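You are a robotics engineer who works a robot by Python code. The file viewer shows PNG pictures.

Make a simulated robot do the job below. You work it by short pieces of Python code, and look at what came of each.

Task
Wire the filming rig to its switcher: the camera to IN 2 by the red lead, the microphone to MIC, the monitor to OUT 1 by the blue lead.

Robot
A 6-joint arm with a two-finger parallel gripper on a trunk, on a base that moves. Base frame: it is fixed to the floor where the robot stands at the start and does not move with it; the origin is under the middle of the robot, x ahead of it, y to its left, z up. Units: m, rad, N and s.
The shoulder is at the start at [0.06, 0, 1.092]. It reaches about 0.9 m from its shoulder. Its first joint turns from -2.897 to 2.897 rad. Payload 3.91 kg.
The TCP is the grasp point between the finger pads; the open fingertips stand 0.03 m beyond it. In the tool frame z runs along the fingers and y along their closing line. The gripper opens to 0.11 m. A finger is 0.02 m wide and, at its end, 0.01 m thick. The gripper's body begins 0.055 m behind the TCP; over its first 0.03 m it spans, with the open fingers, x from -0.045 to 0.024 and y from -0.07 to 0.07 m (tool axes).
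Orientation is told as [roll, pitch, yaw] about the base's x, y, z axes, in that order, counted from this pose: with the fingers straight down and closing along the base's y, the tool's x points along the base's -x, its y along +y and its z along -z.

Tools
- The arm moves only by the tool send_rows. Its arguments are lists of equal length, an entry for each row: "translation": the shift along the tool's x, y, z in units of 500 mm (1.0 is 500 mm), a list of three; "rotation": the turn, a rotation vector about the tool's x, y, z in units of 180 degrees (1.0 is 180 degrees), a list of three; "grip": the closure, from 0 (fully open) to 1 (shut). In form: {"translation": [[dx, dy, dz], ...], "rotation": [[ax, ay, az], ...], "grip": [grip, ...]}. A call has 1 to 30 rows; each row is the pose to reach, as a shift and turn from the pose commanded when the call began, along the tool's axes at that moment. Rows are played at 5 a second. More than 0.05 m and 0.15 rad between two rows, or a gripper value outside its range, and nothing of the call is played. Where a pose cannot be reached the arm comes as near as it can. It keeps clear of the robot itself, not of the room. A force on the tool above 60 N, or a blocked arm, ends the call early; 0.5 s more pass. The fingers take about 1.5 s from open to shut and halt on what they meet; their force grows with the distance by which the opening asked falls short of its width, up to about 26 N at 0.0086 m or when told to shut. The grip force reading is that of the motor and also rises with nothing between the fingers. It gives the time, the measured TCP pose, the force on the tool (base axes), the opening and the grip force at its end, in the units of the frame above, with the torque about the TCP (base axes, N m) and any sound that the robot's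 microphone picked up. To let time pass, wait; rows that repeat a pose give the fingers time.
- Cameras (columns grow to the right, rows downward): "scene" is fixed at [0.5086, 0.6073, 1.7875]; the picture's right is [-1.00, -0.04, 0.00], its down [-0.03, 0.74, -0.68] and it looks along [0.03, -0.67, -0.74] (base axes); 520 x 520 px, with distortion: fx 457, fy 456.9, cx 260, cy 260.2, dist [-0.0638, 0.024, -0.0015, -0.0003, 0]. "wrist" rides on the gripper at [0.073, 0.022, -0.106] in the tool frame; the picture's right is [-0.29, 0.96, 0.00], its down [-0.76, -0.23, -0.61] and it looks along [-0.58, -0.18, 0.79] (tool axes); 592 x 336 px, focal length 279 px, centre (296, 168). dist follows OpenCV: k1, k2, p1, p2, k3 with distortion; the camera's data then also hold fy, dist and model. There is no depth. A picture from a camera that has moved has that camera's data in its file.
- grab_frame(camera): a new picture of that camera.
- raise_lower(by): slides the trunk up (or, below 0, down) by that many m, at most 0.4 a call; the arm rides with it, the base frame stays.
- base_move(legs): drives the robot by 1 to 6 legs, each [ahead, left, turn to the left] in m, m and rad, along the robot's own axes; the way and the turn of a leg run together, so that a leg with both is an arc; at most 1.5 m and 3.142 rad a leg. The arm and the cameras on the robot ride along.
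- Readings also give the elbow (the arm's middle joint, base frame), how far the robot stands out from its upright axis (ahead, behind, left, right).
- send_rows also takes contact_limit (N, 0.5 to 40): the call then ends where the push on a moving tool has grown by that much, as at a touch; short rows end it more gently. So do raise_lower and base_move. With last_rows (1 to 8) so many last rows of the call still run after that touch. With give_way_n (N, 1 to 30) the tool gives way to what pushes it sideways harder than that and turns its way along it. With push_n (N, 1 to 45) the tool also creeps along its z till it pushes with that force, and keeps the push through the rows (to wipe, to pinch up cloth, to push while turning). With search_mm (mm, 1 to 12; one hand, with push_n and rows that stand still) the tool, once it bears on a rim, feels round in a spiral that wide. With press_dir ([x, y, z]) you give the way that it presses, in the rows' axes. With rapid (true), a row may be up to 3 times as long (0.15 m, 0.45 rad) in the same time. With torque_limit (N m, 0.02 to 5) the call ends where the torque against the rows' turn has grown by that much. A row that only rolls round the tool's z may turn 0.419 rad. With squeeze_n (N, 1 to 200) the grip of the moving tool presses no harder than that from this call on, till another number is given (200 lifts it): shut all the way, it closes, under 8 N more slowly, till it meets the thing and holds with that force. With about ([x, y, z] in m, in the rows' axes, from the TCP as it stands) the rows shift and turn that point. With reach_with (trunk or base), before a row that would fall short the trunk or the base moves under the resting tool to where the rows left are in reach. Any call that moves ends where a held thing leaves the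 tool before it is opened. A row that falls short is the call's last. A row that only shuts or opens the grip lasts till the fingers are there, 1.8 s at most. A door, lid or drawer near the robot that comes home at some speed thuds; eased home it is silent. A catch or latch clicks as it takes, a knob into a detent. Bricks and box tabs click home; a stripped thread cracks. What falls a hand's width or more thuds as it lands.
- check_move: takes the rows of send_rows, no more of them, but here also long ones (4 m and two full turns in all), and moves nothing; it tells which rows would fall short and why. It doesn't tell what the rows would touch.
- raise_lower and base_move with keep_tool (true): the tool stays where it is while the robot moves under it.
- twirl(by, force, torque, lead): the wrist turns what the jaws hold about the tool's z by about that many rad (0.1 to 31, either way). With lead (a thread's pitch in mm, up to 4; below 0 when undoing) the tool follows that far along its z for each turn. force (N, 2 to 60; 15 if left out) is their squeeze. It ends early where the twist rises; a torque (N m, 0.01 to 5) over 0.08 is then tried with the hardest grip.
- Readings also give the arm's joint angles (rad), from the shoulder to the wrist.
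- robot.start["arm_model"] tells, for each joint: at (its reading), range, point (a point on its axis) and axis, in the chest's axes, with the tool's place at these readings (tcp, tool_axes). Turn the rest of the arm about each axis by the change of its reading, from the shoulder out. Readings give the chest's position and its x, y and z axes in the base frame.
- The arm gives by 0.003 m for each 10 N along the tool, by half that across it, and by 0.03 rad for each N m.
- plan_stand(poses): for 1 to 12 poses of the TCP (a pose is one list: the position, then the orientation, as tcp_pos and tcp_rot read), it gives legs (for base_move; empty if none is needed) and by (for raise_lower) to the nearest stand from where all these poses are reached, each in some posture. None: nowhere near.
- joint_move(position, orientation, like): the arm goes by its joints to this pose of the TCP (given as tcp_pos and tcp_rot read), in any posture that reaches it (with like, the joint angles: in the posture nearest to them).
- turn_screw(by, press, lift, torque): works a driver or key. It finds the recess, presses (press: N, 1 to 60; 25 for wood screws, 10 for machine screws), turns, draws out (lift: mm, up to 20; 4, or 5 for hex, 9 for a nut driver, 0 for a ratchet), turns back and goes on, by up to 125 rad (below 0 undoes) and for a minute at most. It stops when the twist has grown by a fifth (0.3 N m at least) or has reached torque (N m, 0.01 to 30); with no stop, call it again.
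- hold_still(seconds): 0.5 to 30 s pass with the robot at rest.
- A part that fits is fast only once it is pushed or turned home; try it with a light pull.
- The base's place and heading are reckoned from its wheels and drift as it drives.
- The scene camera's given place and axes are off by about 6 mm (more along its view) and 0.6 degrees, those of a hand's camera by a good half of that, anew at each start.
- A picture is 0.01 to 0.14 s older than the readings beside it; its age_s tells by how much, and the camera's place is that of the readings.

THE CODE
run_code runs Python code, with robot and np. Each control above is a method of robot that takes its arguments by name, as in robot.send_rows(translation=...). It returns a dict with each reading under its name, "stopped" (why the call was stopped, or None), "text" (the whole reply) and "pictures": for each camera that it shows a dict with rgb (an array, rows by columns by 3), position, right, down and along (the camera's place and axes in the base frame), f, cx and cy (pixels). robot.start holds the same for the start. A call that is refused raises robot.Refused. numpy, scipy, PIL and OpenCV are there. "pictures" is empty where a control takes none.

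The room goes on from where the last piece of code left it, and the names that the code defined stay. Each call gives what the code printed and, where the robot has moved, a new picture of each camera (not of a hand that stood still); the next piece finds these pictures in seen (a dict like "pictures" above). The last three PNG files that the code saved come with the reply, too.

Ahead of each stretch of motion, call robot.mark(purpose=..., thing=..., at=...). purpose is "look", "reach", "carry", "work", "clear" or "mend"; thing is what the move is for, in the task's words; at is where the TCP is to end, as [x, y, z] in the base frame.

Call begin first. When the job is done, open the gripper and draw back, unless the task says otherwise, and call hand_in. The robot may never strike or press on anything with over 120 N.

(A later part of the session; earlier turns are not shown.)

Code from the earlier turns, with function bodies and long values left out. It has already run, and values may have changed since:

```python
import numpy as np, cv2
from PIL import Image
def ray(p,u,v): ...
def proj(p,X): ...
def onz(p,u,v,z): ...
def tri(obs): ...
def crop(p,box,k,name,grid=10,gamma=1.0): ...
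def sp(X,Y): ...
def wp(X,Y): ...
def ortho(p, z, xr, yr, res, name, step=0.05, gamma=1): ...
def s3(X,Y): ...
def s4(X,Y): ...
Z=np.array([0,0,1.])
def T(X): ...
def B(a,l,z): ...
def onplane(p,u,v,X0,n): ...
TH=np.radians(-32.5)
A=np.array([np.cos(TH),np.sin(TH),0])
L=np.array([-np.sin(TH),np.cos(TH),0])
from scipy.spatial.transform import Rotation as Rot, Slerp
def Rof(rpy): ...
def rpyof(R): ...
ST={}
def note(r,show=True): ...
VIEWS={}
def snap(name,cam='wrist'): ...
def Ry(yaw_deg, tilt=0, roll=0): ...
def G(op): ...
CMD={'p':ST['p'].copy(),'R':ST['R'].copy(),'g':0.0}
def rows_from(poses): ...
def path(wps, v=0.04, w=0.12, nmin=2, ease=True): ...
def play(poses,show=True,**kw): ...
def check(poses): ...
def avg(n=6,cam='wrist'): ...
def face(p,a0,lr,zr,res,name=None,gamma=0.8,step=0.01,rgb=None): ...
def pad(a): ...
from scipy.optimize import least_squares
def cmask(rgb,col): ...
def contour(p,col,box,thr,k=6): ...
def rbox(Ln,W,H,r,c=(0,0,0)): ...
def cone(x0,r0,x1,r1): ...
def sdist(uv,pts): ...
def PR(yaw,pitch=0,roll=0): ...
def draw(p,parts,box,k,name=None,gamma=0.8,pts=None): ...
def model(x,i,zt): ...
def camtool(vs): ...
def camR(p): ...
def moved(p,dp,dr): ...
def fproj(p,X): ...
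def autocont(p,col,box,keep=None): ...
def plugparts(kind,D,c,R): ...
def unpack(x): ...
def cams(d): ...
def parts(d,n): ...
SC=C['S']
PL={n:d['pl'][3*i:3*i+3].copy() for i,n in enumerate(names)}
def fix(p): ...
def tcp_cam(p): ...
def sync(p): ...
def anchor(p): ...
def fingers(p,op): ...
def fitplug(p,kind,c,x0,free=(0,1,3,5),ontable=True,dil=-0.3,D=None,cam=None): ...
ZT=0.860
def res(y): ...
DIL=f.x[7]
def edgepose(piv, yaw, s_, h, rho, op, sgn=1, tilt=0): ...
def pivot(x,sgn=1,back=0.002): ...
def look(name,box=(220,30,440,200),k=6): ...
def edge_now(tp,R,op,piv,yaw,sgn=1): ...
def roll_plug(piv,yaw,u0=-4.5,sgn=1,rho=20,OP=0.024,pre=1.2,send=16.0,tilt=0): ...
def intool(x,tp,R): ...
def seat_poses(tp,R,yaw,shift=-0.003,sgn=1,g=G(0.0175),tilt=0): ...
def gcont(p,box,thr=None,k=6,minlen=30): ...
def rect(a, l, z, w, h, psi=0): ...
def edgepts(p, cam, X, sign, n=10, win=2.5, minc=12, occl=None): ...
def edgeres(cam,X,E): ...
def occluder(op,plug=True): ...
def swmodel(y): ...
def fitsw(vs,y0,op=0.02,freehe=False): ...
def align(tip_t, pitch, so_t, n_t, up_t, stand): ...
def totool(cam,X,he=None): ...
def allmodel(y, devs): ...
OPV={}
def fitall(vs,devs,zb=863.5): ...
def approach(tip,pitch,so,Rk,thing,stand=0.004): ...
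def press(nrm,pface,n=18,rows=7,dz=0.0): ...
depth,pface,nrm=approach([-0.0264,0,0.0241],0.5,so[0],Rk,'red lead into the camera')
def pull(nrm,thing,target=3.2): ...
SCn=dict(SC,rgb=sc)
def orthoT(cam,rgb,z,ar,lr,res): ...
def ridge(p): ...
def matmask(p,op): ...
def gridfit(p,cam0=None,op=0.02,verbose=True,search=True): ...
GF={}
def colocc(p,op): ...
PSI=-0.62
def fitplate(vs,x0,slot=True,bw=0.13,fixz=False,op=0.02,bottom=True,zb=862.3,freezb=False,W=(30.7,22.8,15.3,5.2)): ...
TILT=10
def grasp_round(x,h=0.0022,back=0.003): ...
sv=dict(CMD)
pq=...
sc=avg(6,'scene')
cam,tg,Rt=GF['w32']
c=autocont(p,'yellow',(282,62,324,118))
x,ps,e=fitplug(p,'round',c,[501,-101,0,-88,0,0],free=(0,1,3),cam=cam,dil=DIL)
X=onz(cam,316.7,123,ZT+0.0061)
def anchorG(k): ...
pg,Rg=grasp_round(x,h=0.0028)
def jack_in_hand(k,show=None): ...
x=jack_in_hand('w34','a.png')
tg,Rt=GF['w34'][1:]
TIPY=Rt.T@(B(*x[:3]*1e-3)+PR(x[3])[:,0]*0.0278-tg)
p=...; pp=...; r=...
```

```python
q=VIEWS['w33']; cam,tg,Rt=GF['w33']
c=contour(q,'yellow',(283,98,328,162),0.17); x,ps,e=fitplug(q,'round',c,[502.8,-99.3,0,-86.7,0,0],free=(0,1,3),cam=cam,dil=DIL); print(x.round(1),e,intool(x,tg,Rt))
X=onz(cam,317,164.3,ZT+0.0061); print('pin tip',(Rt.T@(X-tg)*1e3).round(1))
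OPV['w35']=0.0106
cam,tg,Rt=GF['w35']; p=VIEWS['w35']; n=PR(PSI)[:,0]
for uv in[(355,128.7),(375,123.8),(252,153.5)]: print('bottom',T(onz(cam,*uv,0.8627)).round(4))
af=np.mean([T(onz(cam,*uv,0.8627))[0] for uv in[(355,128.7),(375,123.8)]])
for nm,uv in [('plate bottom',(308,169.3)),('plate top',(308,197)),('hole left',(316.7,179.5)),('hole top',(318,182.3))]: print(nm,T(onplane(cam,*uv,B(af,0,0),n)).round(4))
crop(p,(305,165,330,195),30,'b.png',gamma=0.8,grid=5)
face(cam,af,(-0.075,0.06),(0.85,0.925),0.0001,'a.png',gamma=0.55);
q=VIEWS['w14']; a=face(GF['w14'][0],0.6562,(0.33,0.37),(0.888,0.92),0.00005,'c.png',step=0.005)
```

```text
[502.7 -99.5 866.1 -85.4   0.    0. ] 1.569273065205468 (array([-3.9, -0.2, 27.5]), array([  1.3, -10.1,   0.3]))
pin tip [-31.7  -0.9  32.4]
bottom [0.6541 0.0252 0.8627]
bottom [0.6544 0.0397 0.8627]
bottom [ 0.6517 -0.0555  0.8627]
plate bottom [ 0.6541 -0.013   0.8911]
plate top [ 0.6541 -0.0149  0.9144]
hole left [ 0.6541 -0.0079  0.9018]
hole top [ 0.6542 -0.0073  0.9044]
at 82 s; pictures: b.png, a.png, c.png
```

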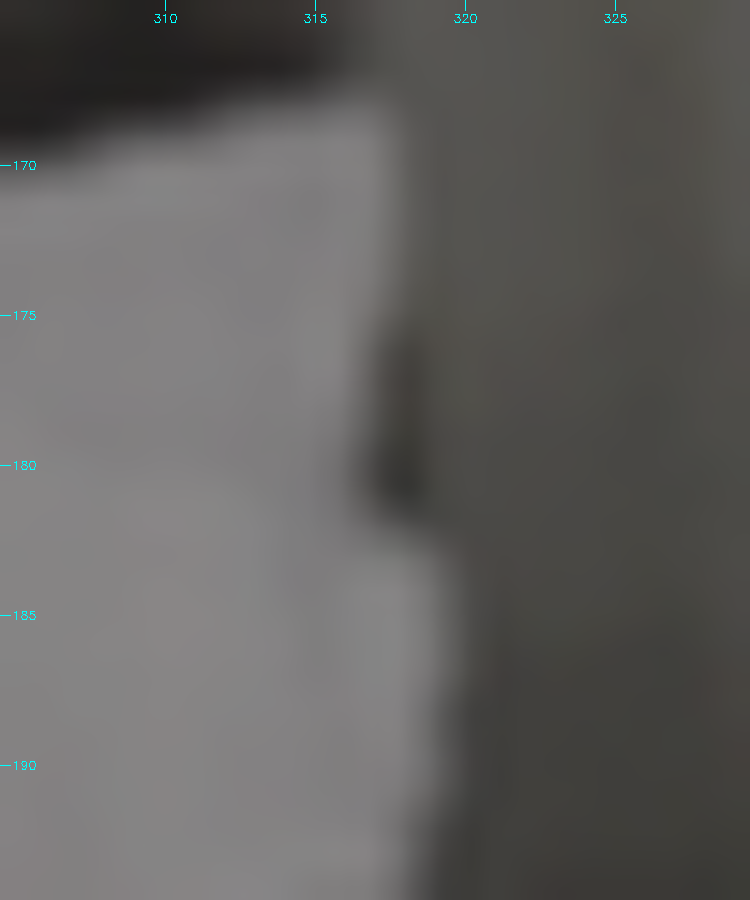

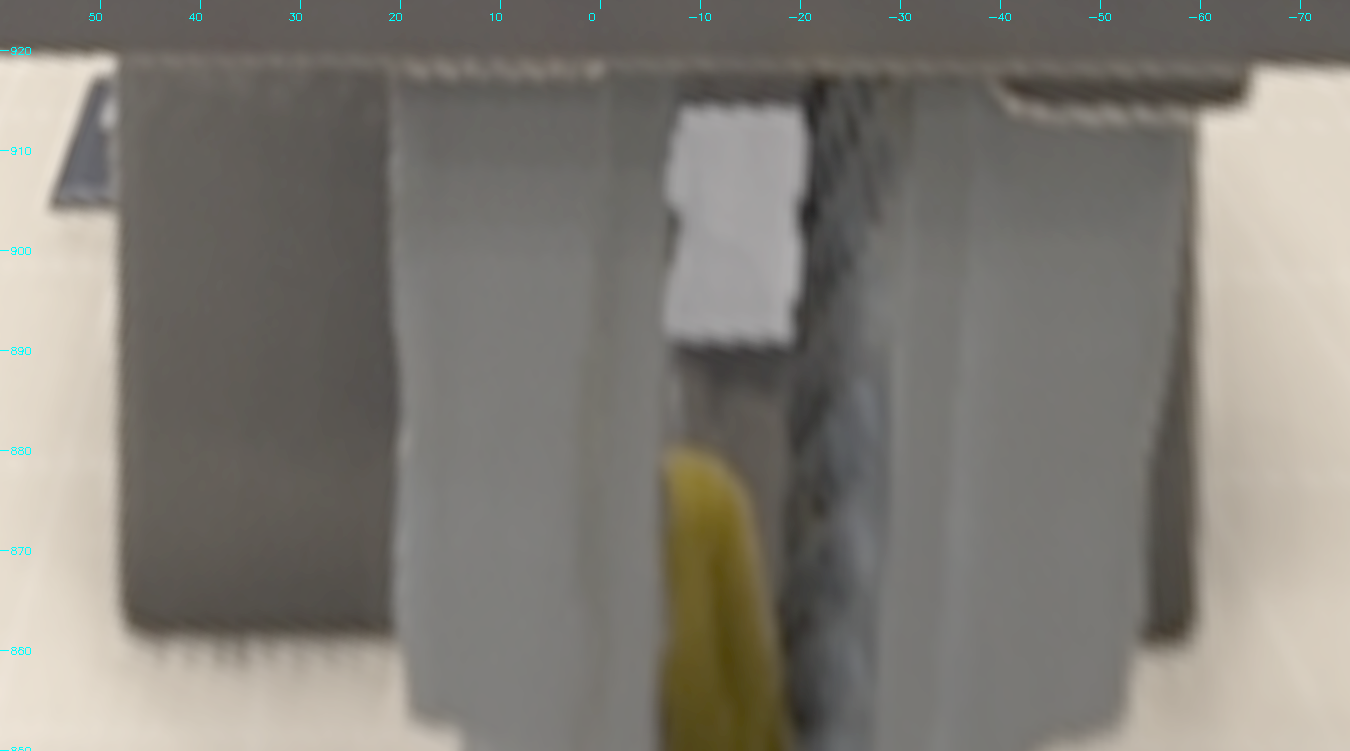

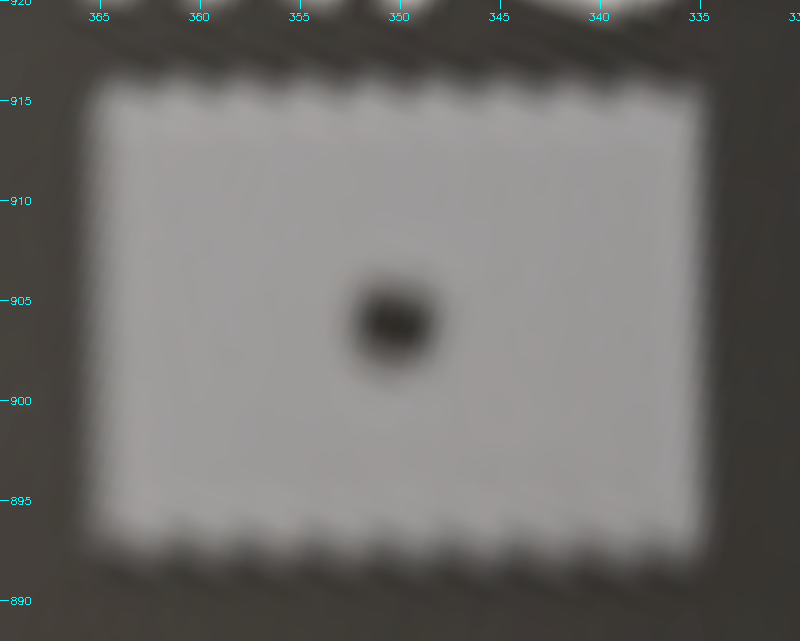

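```python
NRM=PR(PSI)[:,0]
def tip_err(k,tip,sock):
    cam,tg,Rt=GF[k]; e=PR(PSI).T@(tg+Rt@tip-sock); print('tip rel socket (along,left,up) mm',(e*1e3).round(2)); return e
def to_standoff(k,tip,sock,Ri,stand):
    anchorG(k); pa=sock-NRM*stand-Ri@tip
    return play(path([(pa,Ri,1.0)],v=0.009,w=0.04,ease=False))
def advance(k,tip,sock,length,limit=7,dz=0.0003):
    e=tip_err(k,tip,sock); p0=CMD['p'].copy(); Rr=CMD['R'].copy(); pface=ST['p']-NRM*e[0]
    corr=PR(PSI)@[0,-e[1],-e[2]+dz]; n=int(np.ceil((length-e[0]+0.003)/0.00125))
    r=play([(p0+corr+NRM*0.00125*i,Rr,1.0) for i in range(1,n+1)],contact_limit=limit)
    depth=(ST['p']-pface)@NRM; print('depth',round(depth*1e3,1)); return r,depth,pface
TIPY=np.array([-0.0312,-0.0002,0.0322]); SK=B(0.6530,-0.0057,0.9038); Ri=Ry(PSI,TILT)
robot.mark(purpose='work',thing='yellow lead into the microphone',at=(SK+NRM*0.014-Ri@TIPY).tolist())
r=to_standoff('w35',TIPY,SK,Ri,0.004)
p,tp,R=look('w36',None); GF['w36']=gridfit(p); tip_err('w36',TIPY,SK); crop(p,(280,130,350,205),14,'b.png',gamma=0.7);
```

```text
t 82.8 T [ 0.6102 -0.0059  0.9304] rot [-0.004 -0.174 -0.582] F [ 0.8 -0.1  0. ] Tq [-0.01  0.02 -0.02] open 0.0106 gf 25.8 stopped None
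   joint angles: [0.499, 0.719, 0.0, 1.283, 0.094, 0.984, -0.545] | joints allow a turn about the tool's z of: [3.491, -2.443]
cam tcp [ 0.61   -0.0048  0.9295] [-0.0051 -0.1736 -0.5808] cmd [ 0.6127 -0.0051  0.9301] [ 0.     -0.1745 -0.5781]
n 103 med 0.18 tcp [612.4  -4.  930.5] d [2.3 0.8 1. ] drot [ 0.9 -0.6  1.9] sd [0.1 0.1 0.  0.7 0.5 0.2]
tip rel socket (along,left,up) mm [-4.35  0.88  0.44]
at 83 s; pictures: scene, wrist, b.png
```

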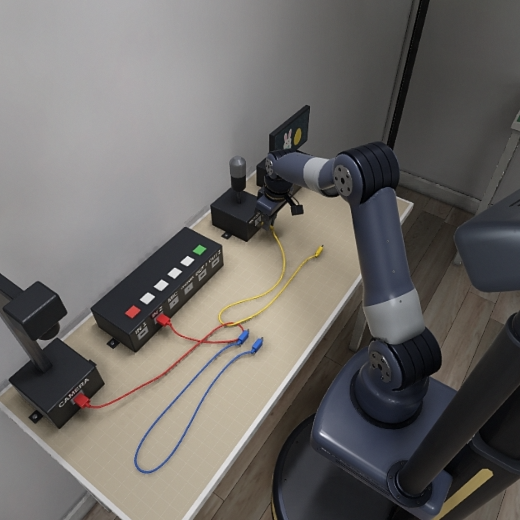

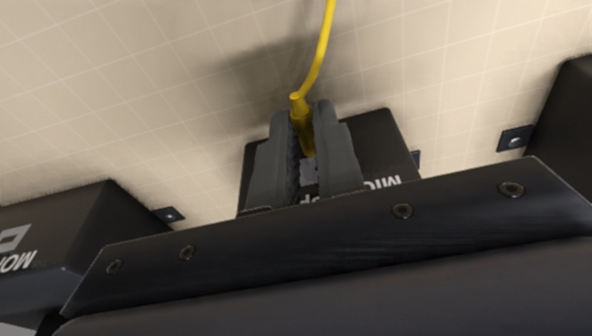

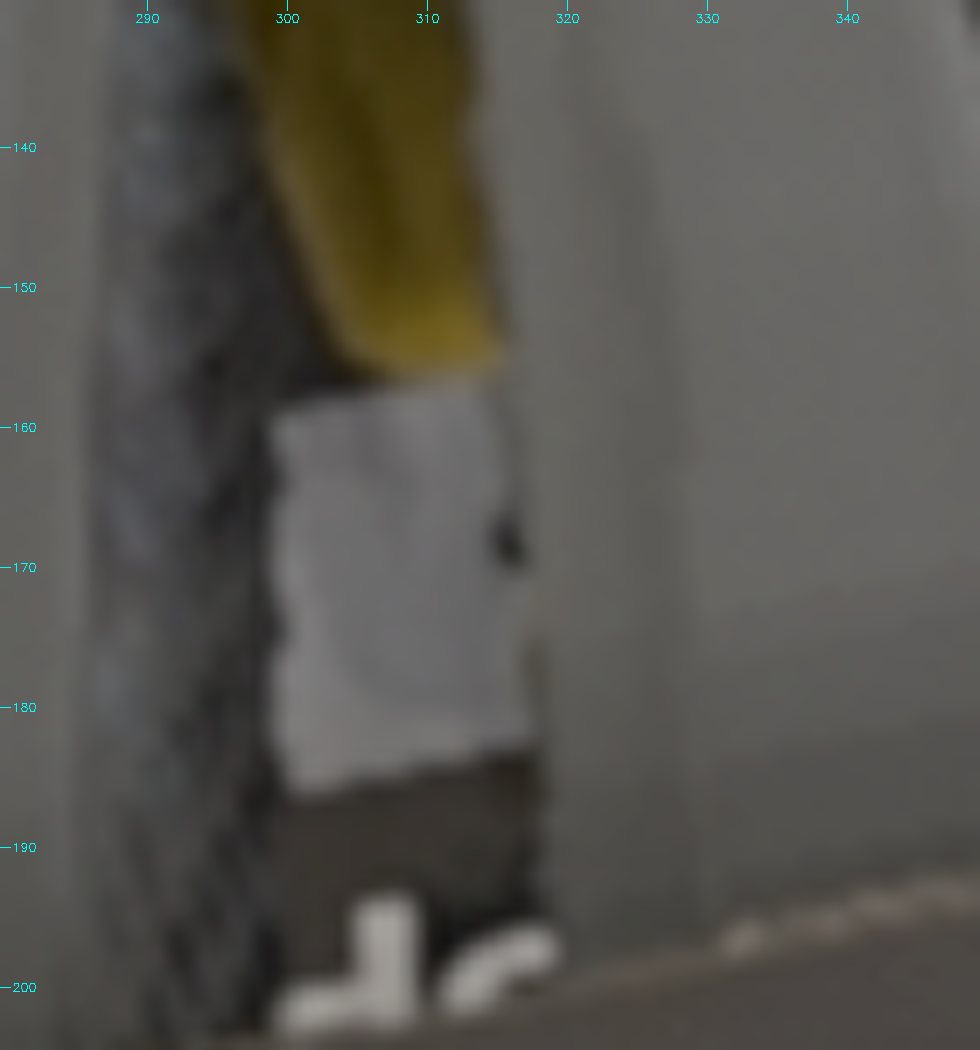

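```python
r,depth,pface=advance('w36',TIPY,SK,0.014)
if depth>0.003: r=press(NRM,pface)
p,tp,R=look('w37',None); GF['w37']=gridfit(p); tip_err('w37',TIPY,SK); crop(p,(265,85,350,205),10,'b.png',gamma=0.6);
```

```text
tip rel socket (along,left,up) mm [-4.35  0.88  0.44]
t 85.6 T [ 0.621  -0.0067  0.9309] rot [-0.004 -0.17  -0.583] F [-2.1 -0.6  1.4] Tq [-0.03 -0.03 -0.01] open 0.0105 gf 25.8 stopped stopped in row 11: the force on the tool changed by as much as was asked; the commanded pose now lies on the row's line, as far along as the tool got
   joint angles: [0.49, 0.744, 0.0, 1.237, 0.089, 1.007, -0.527] | joints allow a turn about the tool's z of: [3.491, -2.443] | stopped in row 11: the force on the tool changed by as much as was asked; the commanded pose now lies on the row's line, as far along as the tool got
depth 6.4
t 87.1 T [ 0.6275 -0.0061  0.9314] rot [ 0.    -0.167 -0.579] F [-15.   -1.5   2.2] Tq [-0.03  0.24 -0.04] open 0.0105 gf 25.8 stopped None
   mean force: [-8.66, 4.26, 2.46] | joint angles: [0.485, 0.763, 0.0, 1.204, 0.091, 1.03, -0.529] | joints allow a turn about the tool's z of: [3.491, -2.443] | heard: snap
depth 13.0
cam tcp [ 0.6263 -0.0055  0.9312] [ 0.0006 -0.1656 -0.5761] cmd [ 0.6275 -0.0061  0.9314] [ 0.    -0.167 -0.579]
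n 88 med 0.13 tcp [628.5  -6.2 931.3] d [ 2.2 -0.7  0.1] drot [ 5.4 -2.5  2.7] sd [0.1 0.1 0.  0.7 0.5 0.2]
tip rel socket (along,left,up) mm [11.61 -0.6   0.94]
at 87 s; pictures: scene, wrist, b.png
```

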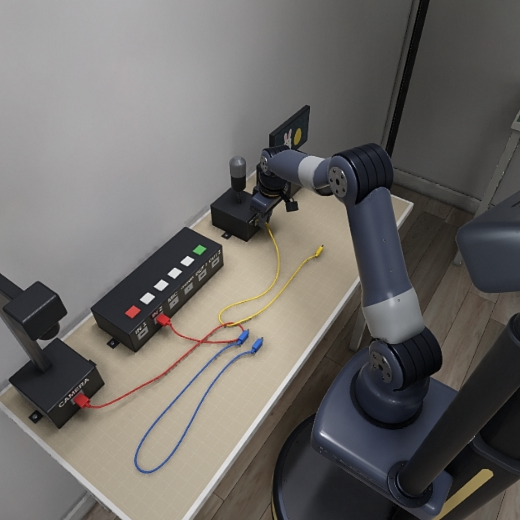

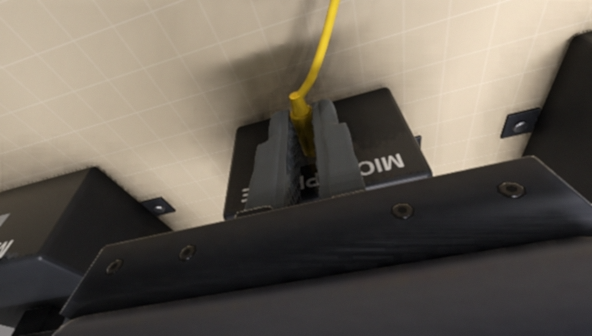

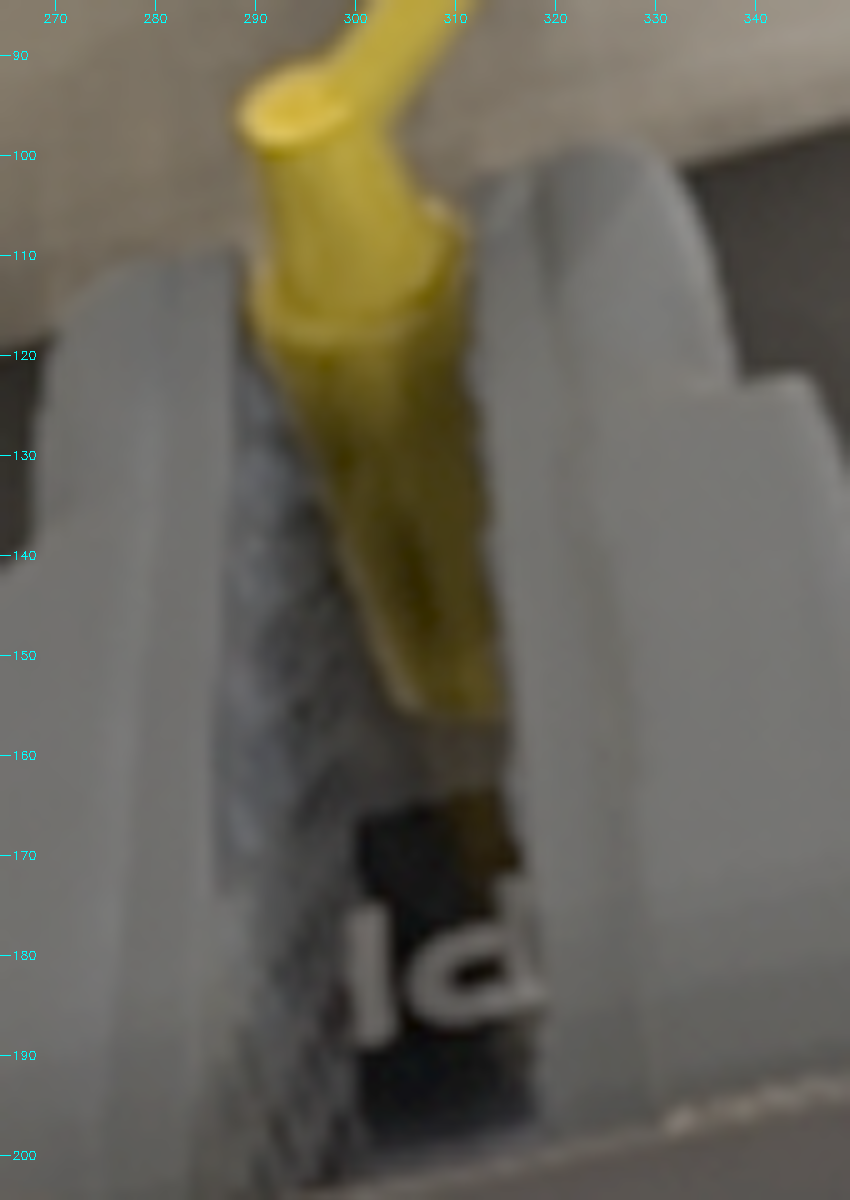

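```python
f1=pull(NRM,'yellow lead in the microphone',3.0)
p,tp,R=look('w38',None); GF['w38']=gridfit(p); tip_err('w38',TIPY,SK)
a=np.hstack([crop(VIEWS[k],(285,135,335,205),10,'_t.png',gamma=0.5) for k in('w37','w38')]); Image.fromarray(a).save('a.png')
sc=avg(6,'scene'); SCn=dict(SC,rgb=sc); crop(sc,(190,210,350,370),8,'b.png',10)
c=autocont(SCn,'yellow',(313,243,327,257)); x0=T(onz(SC,319.5,250.3,ZT+0.006))*1e3
x,ps,e=fitplug(SCn,'round',c,[*x0,-85,0,0],free=(0,1,3),cam=SC,dil=-0.1); print(x.round(1),e,PL['y2'])
```

```text
t 87.8 T [ 0.6273 -0.0059  0.9311] rot [-0.003 -0.176 -0.58 ] F [-0.9 -2.1  1.4] Tq [-0.02  0.03 -0.03] open 0.0105 gf 25.8 stopped None
   joint angles: [0.487, 0.754, 0.0, 1.222, 0.093, 1.011, -0.531] | joints allow a turn about the tool's z of: [3.491, -2.443]
pull -0.9 moved -0.2
t 88.1 T [ 0.6272 -0.0058  0.931 ] rot [-0.006 -0.181 -0.578] F [ 2.3 -4.1  0.4] Tq [-0.04 -0.07 -0.09] open 0.0105 gf 25.4 stopped None
   joint angles: [0.487, 0.75, 0.0, 1.225, 0.094, 1.005, -0.532] | joints allow a turn about the tool's z of: [3.491, -2.443]
pull 2.3 moved -0.4
cam tcp [ 0.6252 -0.0072  0.9303] [-0.0059 -0.1785 -0.5777] cmd [ 0.6195 -0.006   0.9314] [ 0.    -0.167 -0.579]
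n 88 med 0.16 tcp [628.1  -5.9 930.9] d [2.8 1.3 0.6] drot [ 6.6 -1.3  3.6] sd [0.1 0.1 0.1 0.7 0.5 0.2]
tip rel socket (along,left,up) mm [11.53 -0.58  1.01]
[462.8 -34.3 866.1 -89.1   0.    0. ] 0.3181766256695028 [462.58200742 -34.07636952 866.1        -88.25676485   0.
   0.        ]
at 88 s; pictures: scene, wrist, _t.png, a.png, b.png
```

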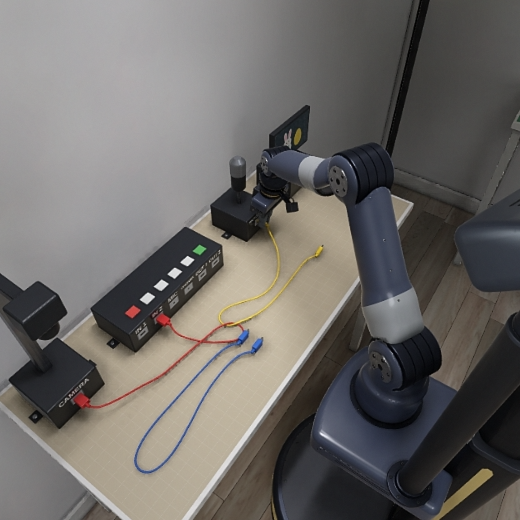

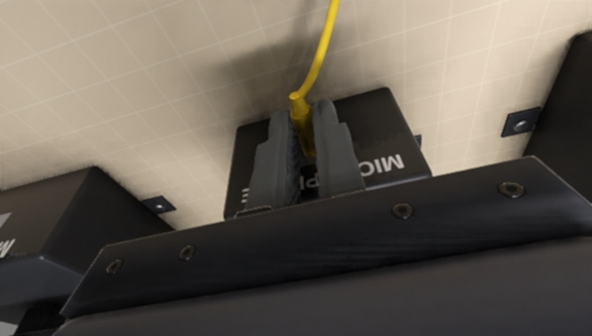

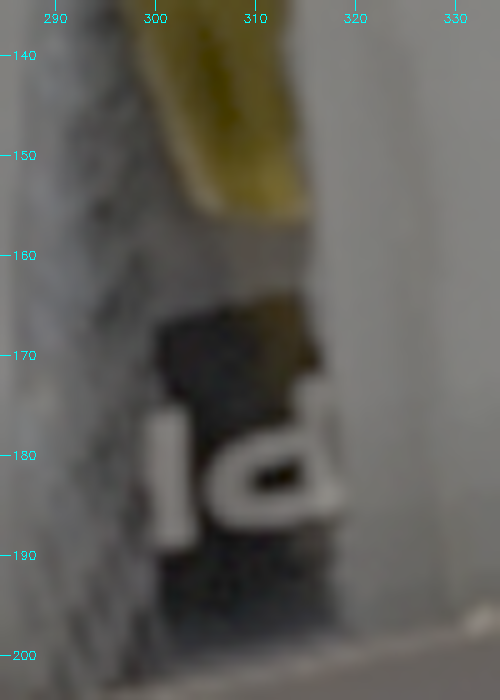

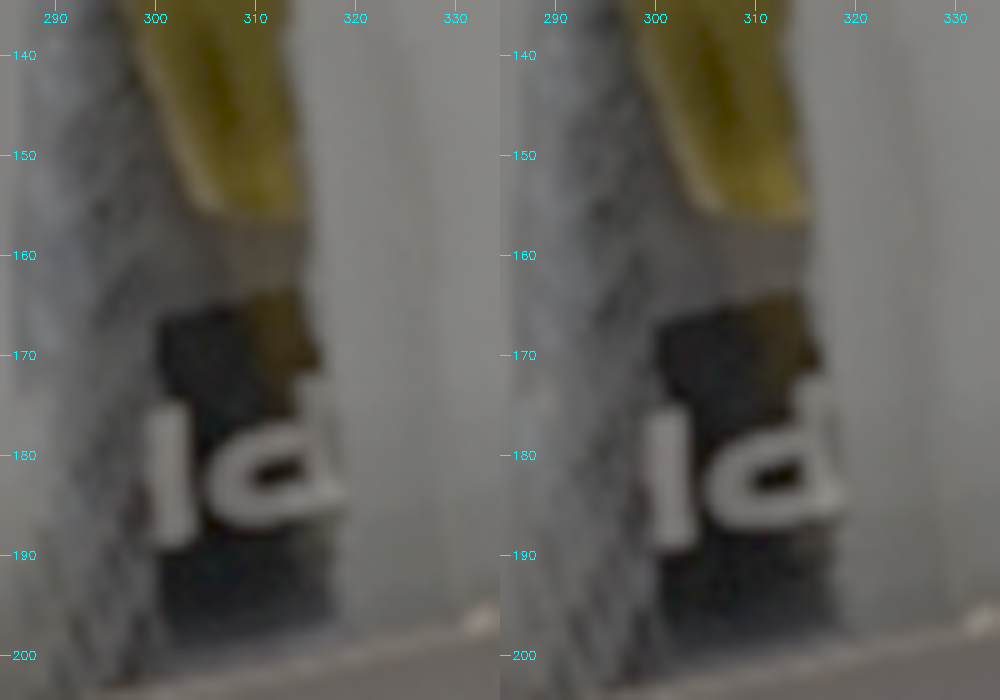

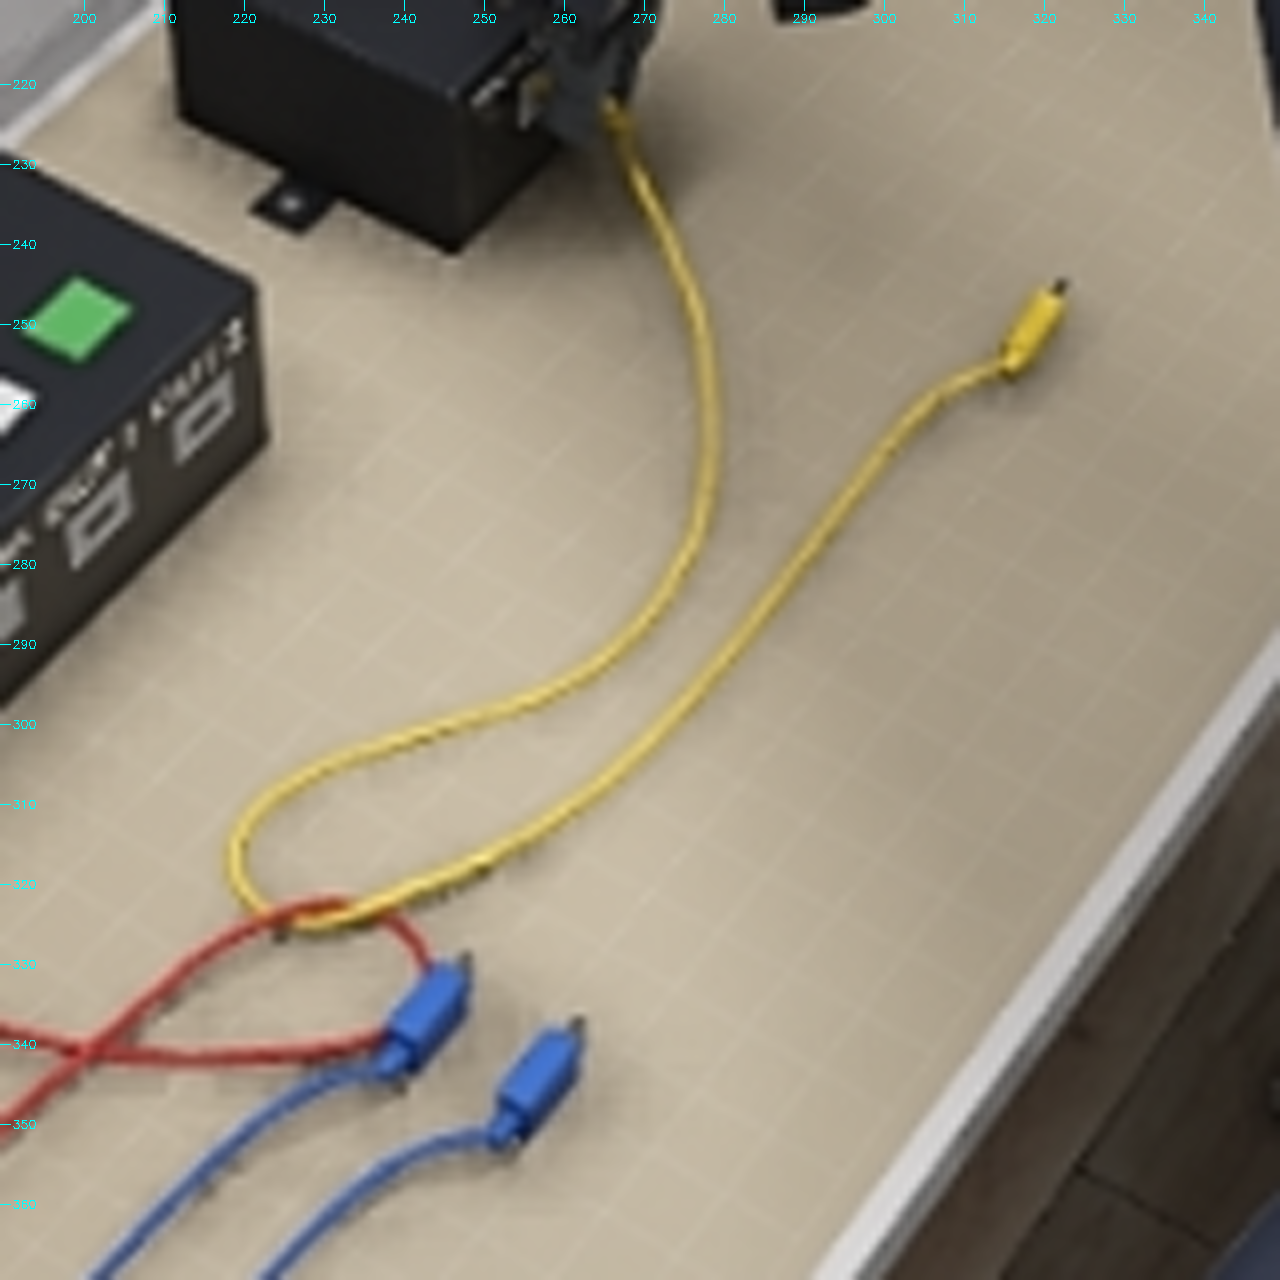

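```python
robot.mark(purpose='clear',thing='yellow lead in the microphone',at=(ST['p']+Z*0.035-NRM*0.02).tolist())
r=play([(CMD['p']+NRM*0.001,CMD['R'],G(0.030))])
p,tp,R=look('w39',None); GF['w39']=gridfit(p); anchorG('w39')
x=np.array([464,-32.5,866.1,-85,0,0.]); pg,Rg=grasp_round(x,h=0.0028)
pp=path([(CMD['p']+Z*0.028-NRM*0.012,CMD['R'],G(0.030)),(B(0.54,-0.015,0.965),Ry(-35,TILT),G(0.032)),(pg+Z*0.042+L*0.004,Rg,G(0.034))],v=0.03,w=0.125)
print(len(pp)); check(pp)
robot.mark(purpose='reach',thing='yellow lead',at=pg.tolist())
r=play(pp)
p,tp,R=look('w40',None); GF['w40']=gridfit(p); cam=GF['w40'][0]
uv=fproj(cam,B(*x[:3]*1e-3))[0].round().astype(int)
c=autocont(p,'yellow',(uv[0]-24,uv[1]-30,uv[0]+24,uv[1]+28))
x,ps,e=fitplug(p,'round',c,x,free=(0,1,3),cam=cam,dil=DIL); print(x.round(1),e)
draw(cam,ps,(260,45,350,135),10,'a.png',pts=c);
```

```text
t 88.8 T [ 0.6248 -0.0065  0.9312] rot [-0.006 -0.182 -0.578] F [-0.4 -0.   0.7] Tq [ 0.01  0.03 -0.02] open 0.0295 gf 0.1 stopped None
   joint angles: [0.487, 0.749, 0.0, 1.234, 0.096, 0.998, -0.532] | joints allow a turn about the tool's z of: [3.491, -2.443]
cam tcp [ 0.6254 -0.0034  0.9303] [-0.0043 -0.1801 -0.5773] cmd [ 0.6205 -0.006   0.9314] [ 0.    -0.167 -0.579]
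n 89 med 0.17 tcp [626.7  -4.8 930.2] d [ 1.3 -1.3 -0.1] drot [ 4.  -1.2  2.2] sd [0.1 0.1 0.  0.7 0.5 0.2]
14
every row is in reach
t 92.0 T [ 0.4638 -0.0208  0.9339] rot [-0.009 -0.176 -2.052] F [-0.4  0.   0.7] Tq [-0.02  0.01  0.02] open 0.0337 gf 0.1 stopped None
   joint angles: [0.597, 0.473, 0.0, 1.676, -0.18, 0.892, 0.983] | joints allow a turn about the tool's z of: [1.92, -3.84]
cam tcp [ 0.4651 -0.0212  0.9341] [-0.0046 -0.1757 -2.0545] cmd [ 0.4633 -0.0209  0.9343] [ 0.     -0.1745 -2.0508]
n 105 med 0.16 tcp [465.1 -20.7 933.7] d [-0.   0.6 -0.4] drot [-2.9 -0.7  3.3] sd [0.1 0.1 0.1 0.6 0.4 0.2]
[464.  -32.5 866.1 -84.4   0.    0. ] 0.169282618626994
at 92 s; pictures: scene, wrist, _t.png, a.png
```

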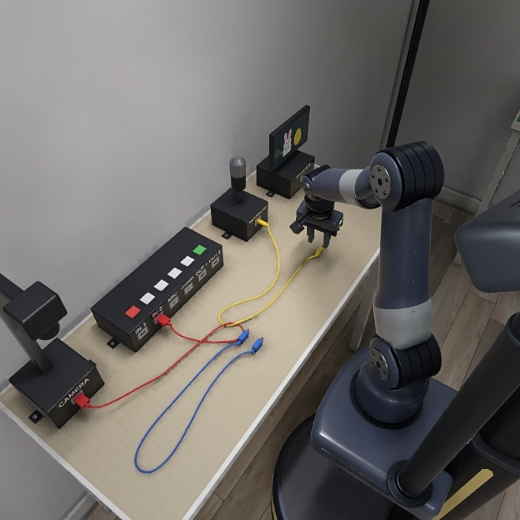

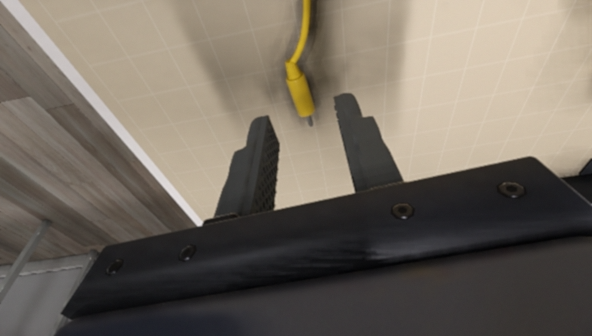

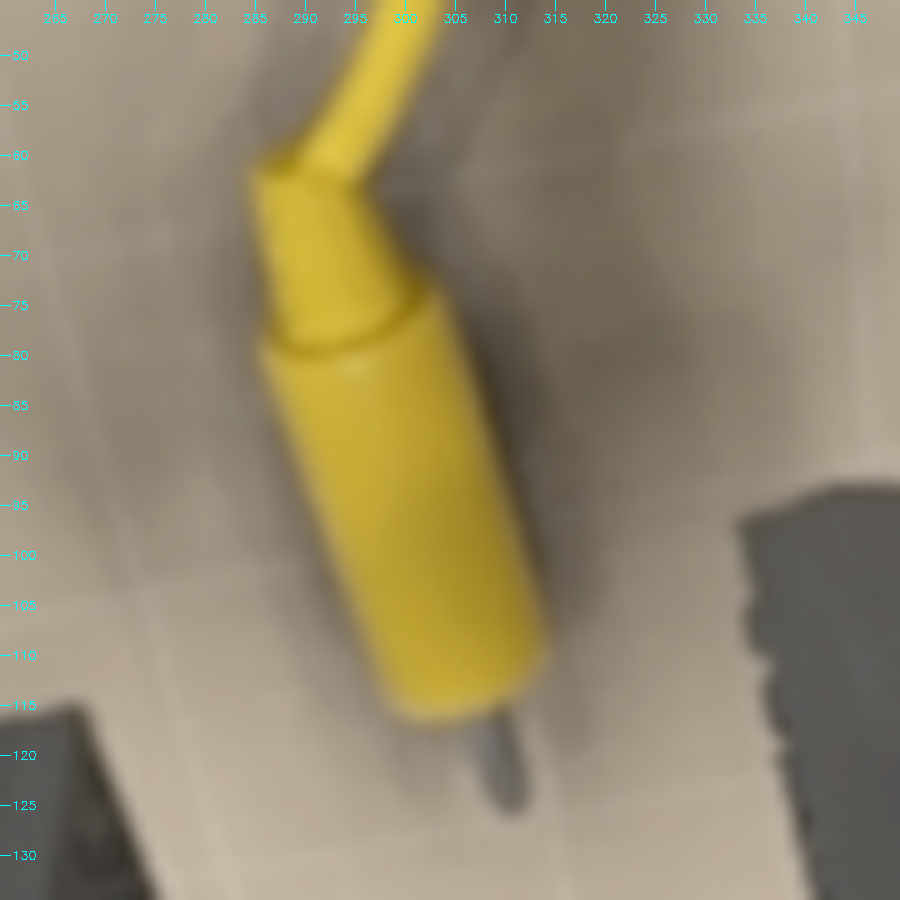

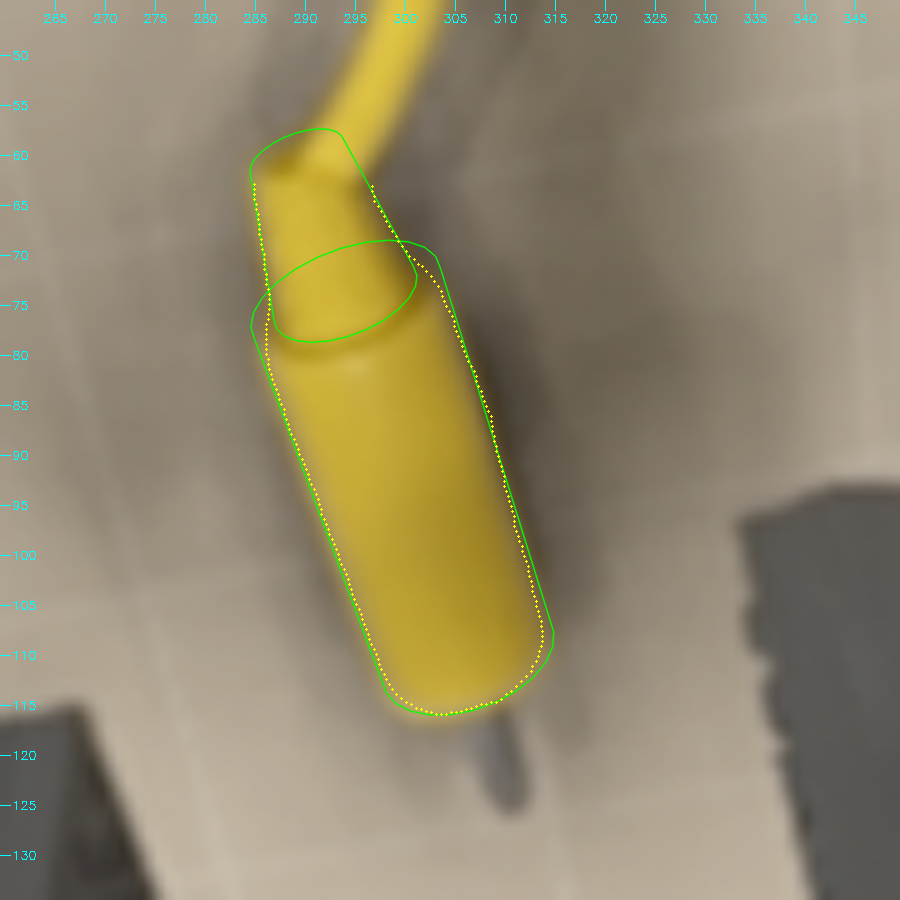

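```python
anchorG('w40'); PL['y2']=x
pg,Rg=grasp_round(x,h=0.0028)
r=play(path([(pg,Rg,G(0.026))],v=0.016)+[(pg,Rg,1.0)],squeeze_n=200)
p,tp,R=look('w41',None); GF['w41']=gridfit(p); cam,tg,Rt=GF['w41']
TIPY2=Rt.T@(B(*x[:3]*1e-3)+PR(x[3])[:,0]*0.0278-tg); print('tip',TIPY2*1e3); TIPY2[1]=0.0001; TIPY2[2]+=0.0006
a=np.hstack([crop(VIEWS[k],(280,85,330,175),10,'_t.png',5,gamma=0.7) for k in('w34','w41')]); Image.fromarray(a).save('a.png')
SK=B(0.6562,0.3500,0.9039)
if r['opening']>0.008:
    anchorG('w41'); ph=SK-NRM*0.012-Ri@TIPY2
    pp=path([(CMD['p']+Z*0.028+A*0.004,Ry(-80,TILT),1.0),(B(0.535,0.06,0.965),Ry(-40,TILT),1.0),(B(0.575,0.24,0.96),Ry(-8,TILT),1.0),(ph,Ri,1.0)],v=0.032,w=0.125)
    print(len(pp),T(ph)); check(pp)
    robot.mark(purpose='carry',thing='yellow lead to MIC',at=ph.tolist())
    r=play(pp)
    p,tp,R=look('w42',None); GF['w42']=gridfit(p); OPV['w42']=0.0106; tip_err('w42',TIPY2,SK); crop(p,(250,80,380,210),9,'b.png',gamma=0.7);
```

```text
t 93.8 T [ 0.4616 -0.0249  0.8945] rot [-0.003 -0.171 -2.035] F [0.3 0.2 0.3] Tq [-0.02 -0.   -0.01] open 0.0107 gf 25.9 stopped None
   joint angles: [0.611, 0.55, 0.0, 1.712, -0.185, 0.777, 0.97] | joints allow a turn about the tool's z of: [1.92, -3.84]
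cam tcp [ 0.4623 -0.0249  0.894 ] [-1.3000e-03 -1.6980e-01 -2.0344e+00] cmd [ 0.4633 -0.0249  0.8923] [ 0.     -0.1745 -2.04  ]
n 73 med 0.16 tcp [463.5 -24.3 893.9] d [ 1.2  0.6 -0.1] drot [ 1.7 -1.1  2.1] sd [0.1 0.1 0.  0.9 0.5 0.2]
tip [-30.81660639  -0.52238122  33.38866007]
17 [0.60795124 0.35042212 0.93202105]
every row is in reach
t 97.8 T [0.6058 0.3488 0.9301] rot [ 0.002 -0.174 -0.581] F [-0.8 -0.   0. ] Tq [0.01 0.03 0.  ] open 0.0107 gf 25.7 stopped None
   joint angles: [-0.243, 0.585, 0.0, 1.511, -0.052, 0.874, 0.272] | joints allow a turn about the tool's z of: [2.618, -3.142]
cam tcp [0.6053 0.35   0.9302] [ 0.0018 -0.1745 -0.579 ] cmd [0.608  0.3504 0.932 ] [-0.     -0.1745 -0.5781]
n 74 med 0.14 tcp [607.3 349.3 929.7] d [ 2.  -0.7 -0.5] drot [-0.3  3.7 -0.1] sd [0.2 0.2 0.1 1.1 0.7 0.3]
tip rel socket (along,left,up) mm [-12.73  -1.13  -2.5 ]
at 98 s; pictures: scene, wrist, _t.png, a.png, b.png
```

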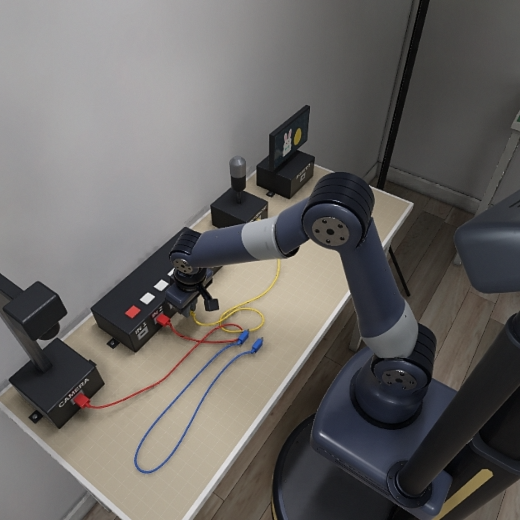

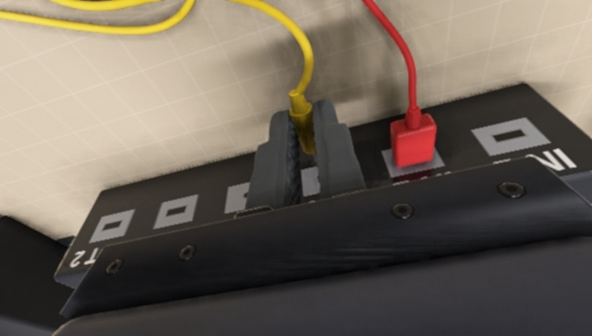

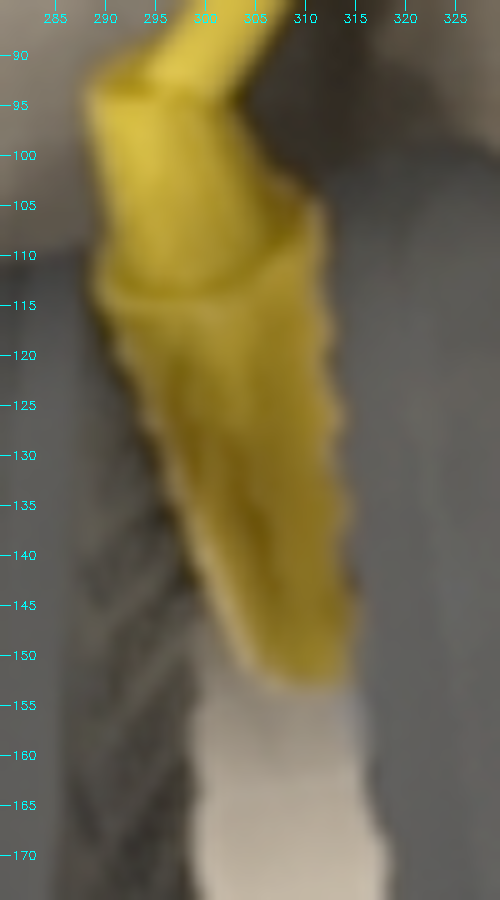

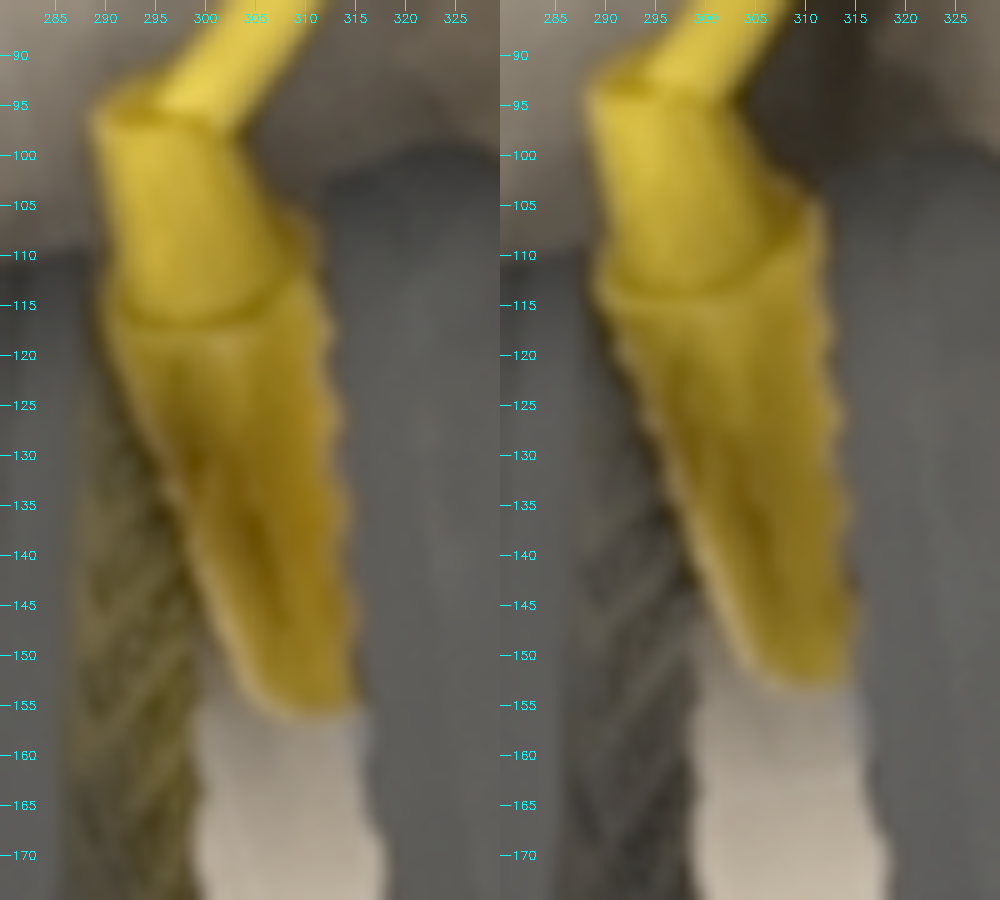

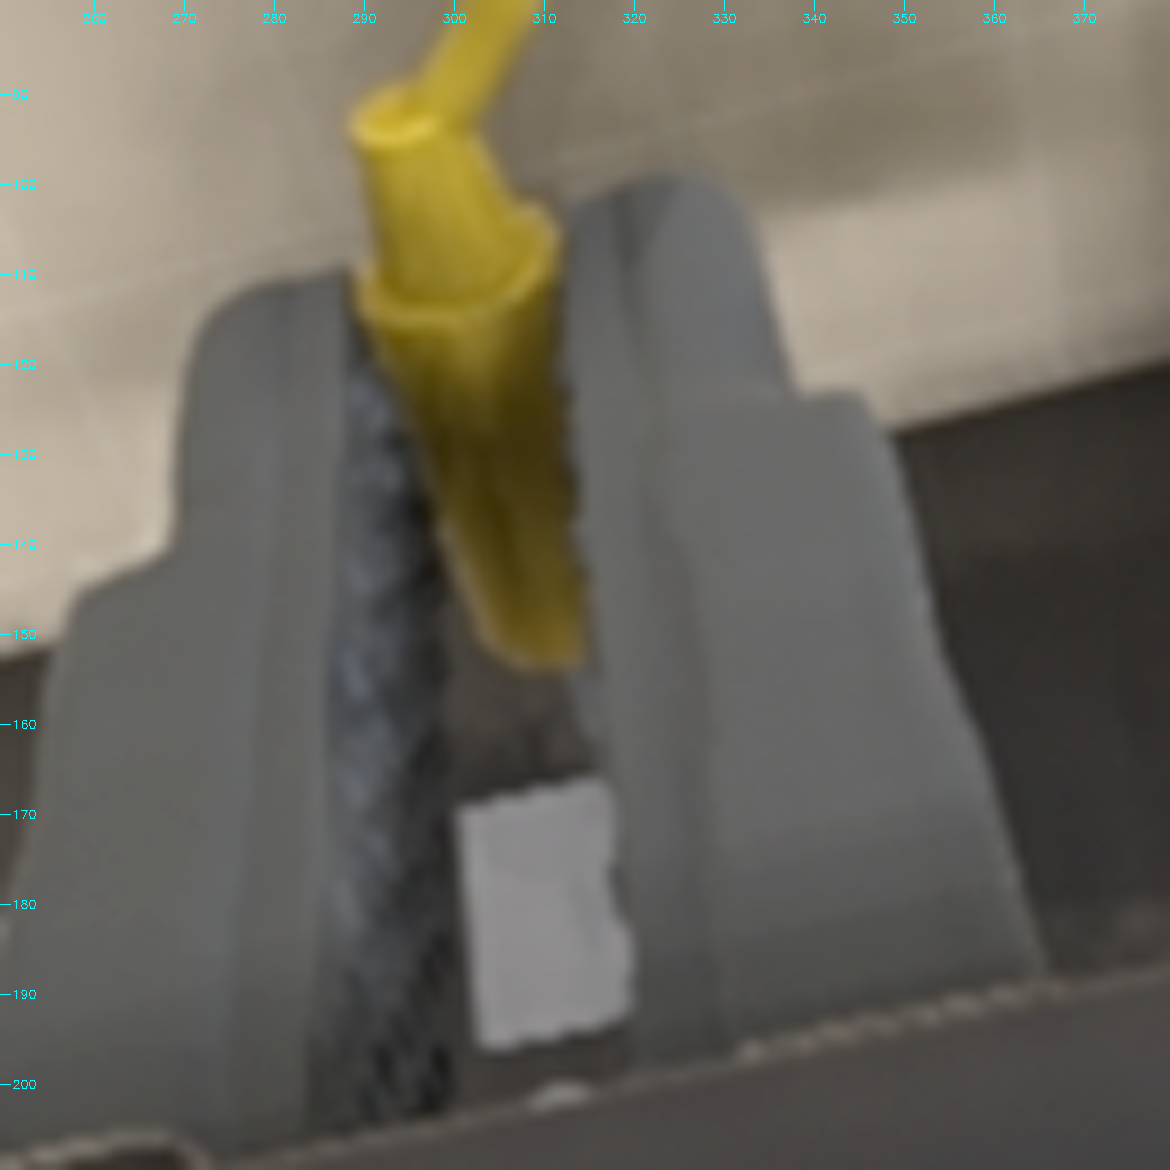

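```python
def rowfit(k,op):
    p=VIEWS[k]; cam=GF[k][0]; oc=colocc(p,op); y=np.array([656.8,404.1,903.9,PSI,54.3,30.7,22.8,15.3,5.2]); y0=y.copy()
    for win in(3,2,2):
        E=[edgepts(p,cam,X,sg,occl=oc,win=win) for X,sg in swmodel(y)]
        def res(v):
            yy=y0.copy(); yy[:5]=v; out=[]
            for (X,sg),e in zip(swmodel(yy),E):
                if len(e): q=edgeres(cam,X,e)/0.35; out.append(np.sign(q)*np.sqrt(np.log1p(q*q)))
            return np.concatenate(out+[(v-y0[:5])/[5,5,0.1,0.2,0.3]])
        y[:5]=least_squares(res,y[:5]).x
    S=[B(*(np.array([y[0]-(1-i)*y[4]*np.sin(np.radians(y[3])),y[1]+(1-i)*y[4],y[2]])*1e-3)) for i in range(6)]
    print(y[:5].round(2),[(T(s_)*1e3).round(1) for s_ in (S[2],S[4])]); return S
S=rowfit('w42',0.0106); cam=GF['w42'][0]
for uv in[(300.6,172),(302,193),(317.2,179.5),(308,167.6),(310,194.8)]: print((T(onplane(cam,*uv,S[2],NRM))*1e3).round(1))
SK=S[2]
robot.mark(purpose='work',thing='yellow lead into MIC',at=(SK+NRM*0.012-Ri@TIPY2).tolist())
r=to_standoff('w42',TIPY2,SK,Ri,0.004)
p,tp,R=look('w43',None); GF['w43']=gridfit(p); SK=rowfit('w43',0.0106)[2]; tip_err('w43',TIPY2,SK); crop(p,(280,130,350,205),14,'b.png',gamma=0.7);
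```

```text
[ 6.5711e+02  4.0356e+02  9.0377e+02 -5.8000e-01  5.4000e+01] [array([656.6, 349.6, 903.8]), array([655.5, 241.6, 903.8])]
[656.4 334.4 894.7]
[656.4 334.3 912.5]
[656.5 344.9 904.4]
[656.5 339.8 892.3]
[656.5 339.2 915.3]
t 99.1 T [0.6154 0.3497 0.933 ] rot [-0.008 -0.179 -0.577] F [-0.5 -0.7 -0.4] Tq [ 0.04  0.   -0.01] open 0.0107 gf 25.7 stopped None
   joint angles: [-0.243, 0.6, 0.0, 1.475, -0.063, 0.895, 0.276] | joints allow a turn about the tool's z of: [2.618, -3.142]
cam tcp [0.6156 0.3511 0.9328] [-0.0056 -0.1783 -0.5772] cmd [0.6163 0.3499 0.9319] [ 0.     -0.1745 -0.5781]
n 71 med 0.18 tcp [616.  349.4 933.1] d [ 0.4 -1.6  0.3] drot [ 0.3 -1.   1.1] sd [0.2 0.2 0.1 1.3 0.6 0.3]
[ 6.5716e+02  4.0398e+02  9.0380e+02 -6.1000e-01  5.4180e+01] [array([656.6, 349.8, 903.8]), array([655.4, 241.4, 903.8])]
tip rel socket (along,left,up) mm [-4.23 -0.81  1.33]
at 99 s; pictures: scene, wrist, b.png
```

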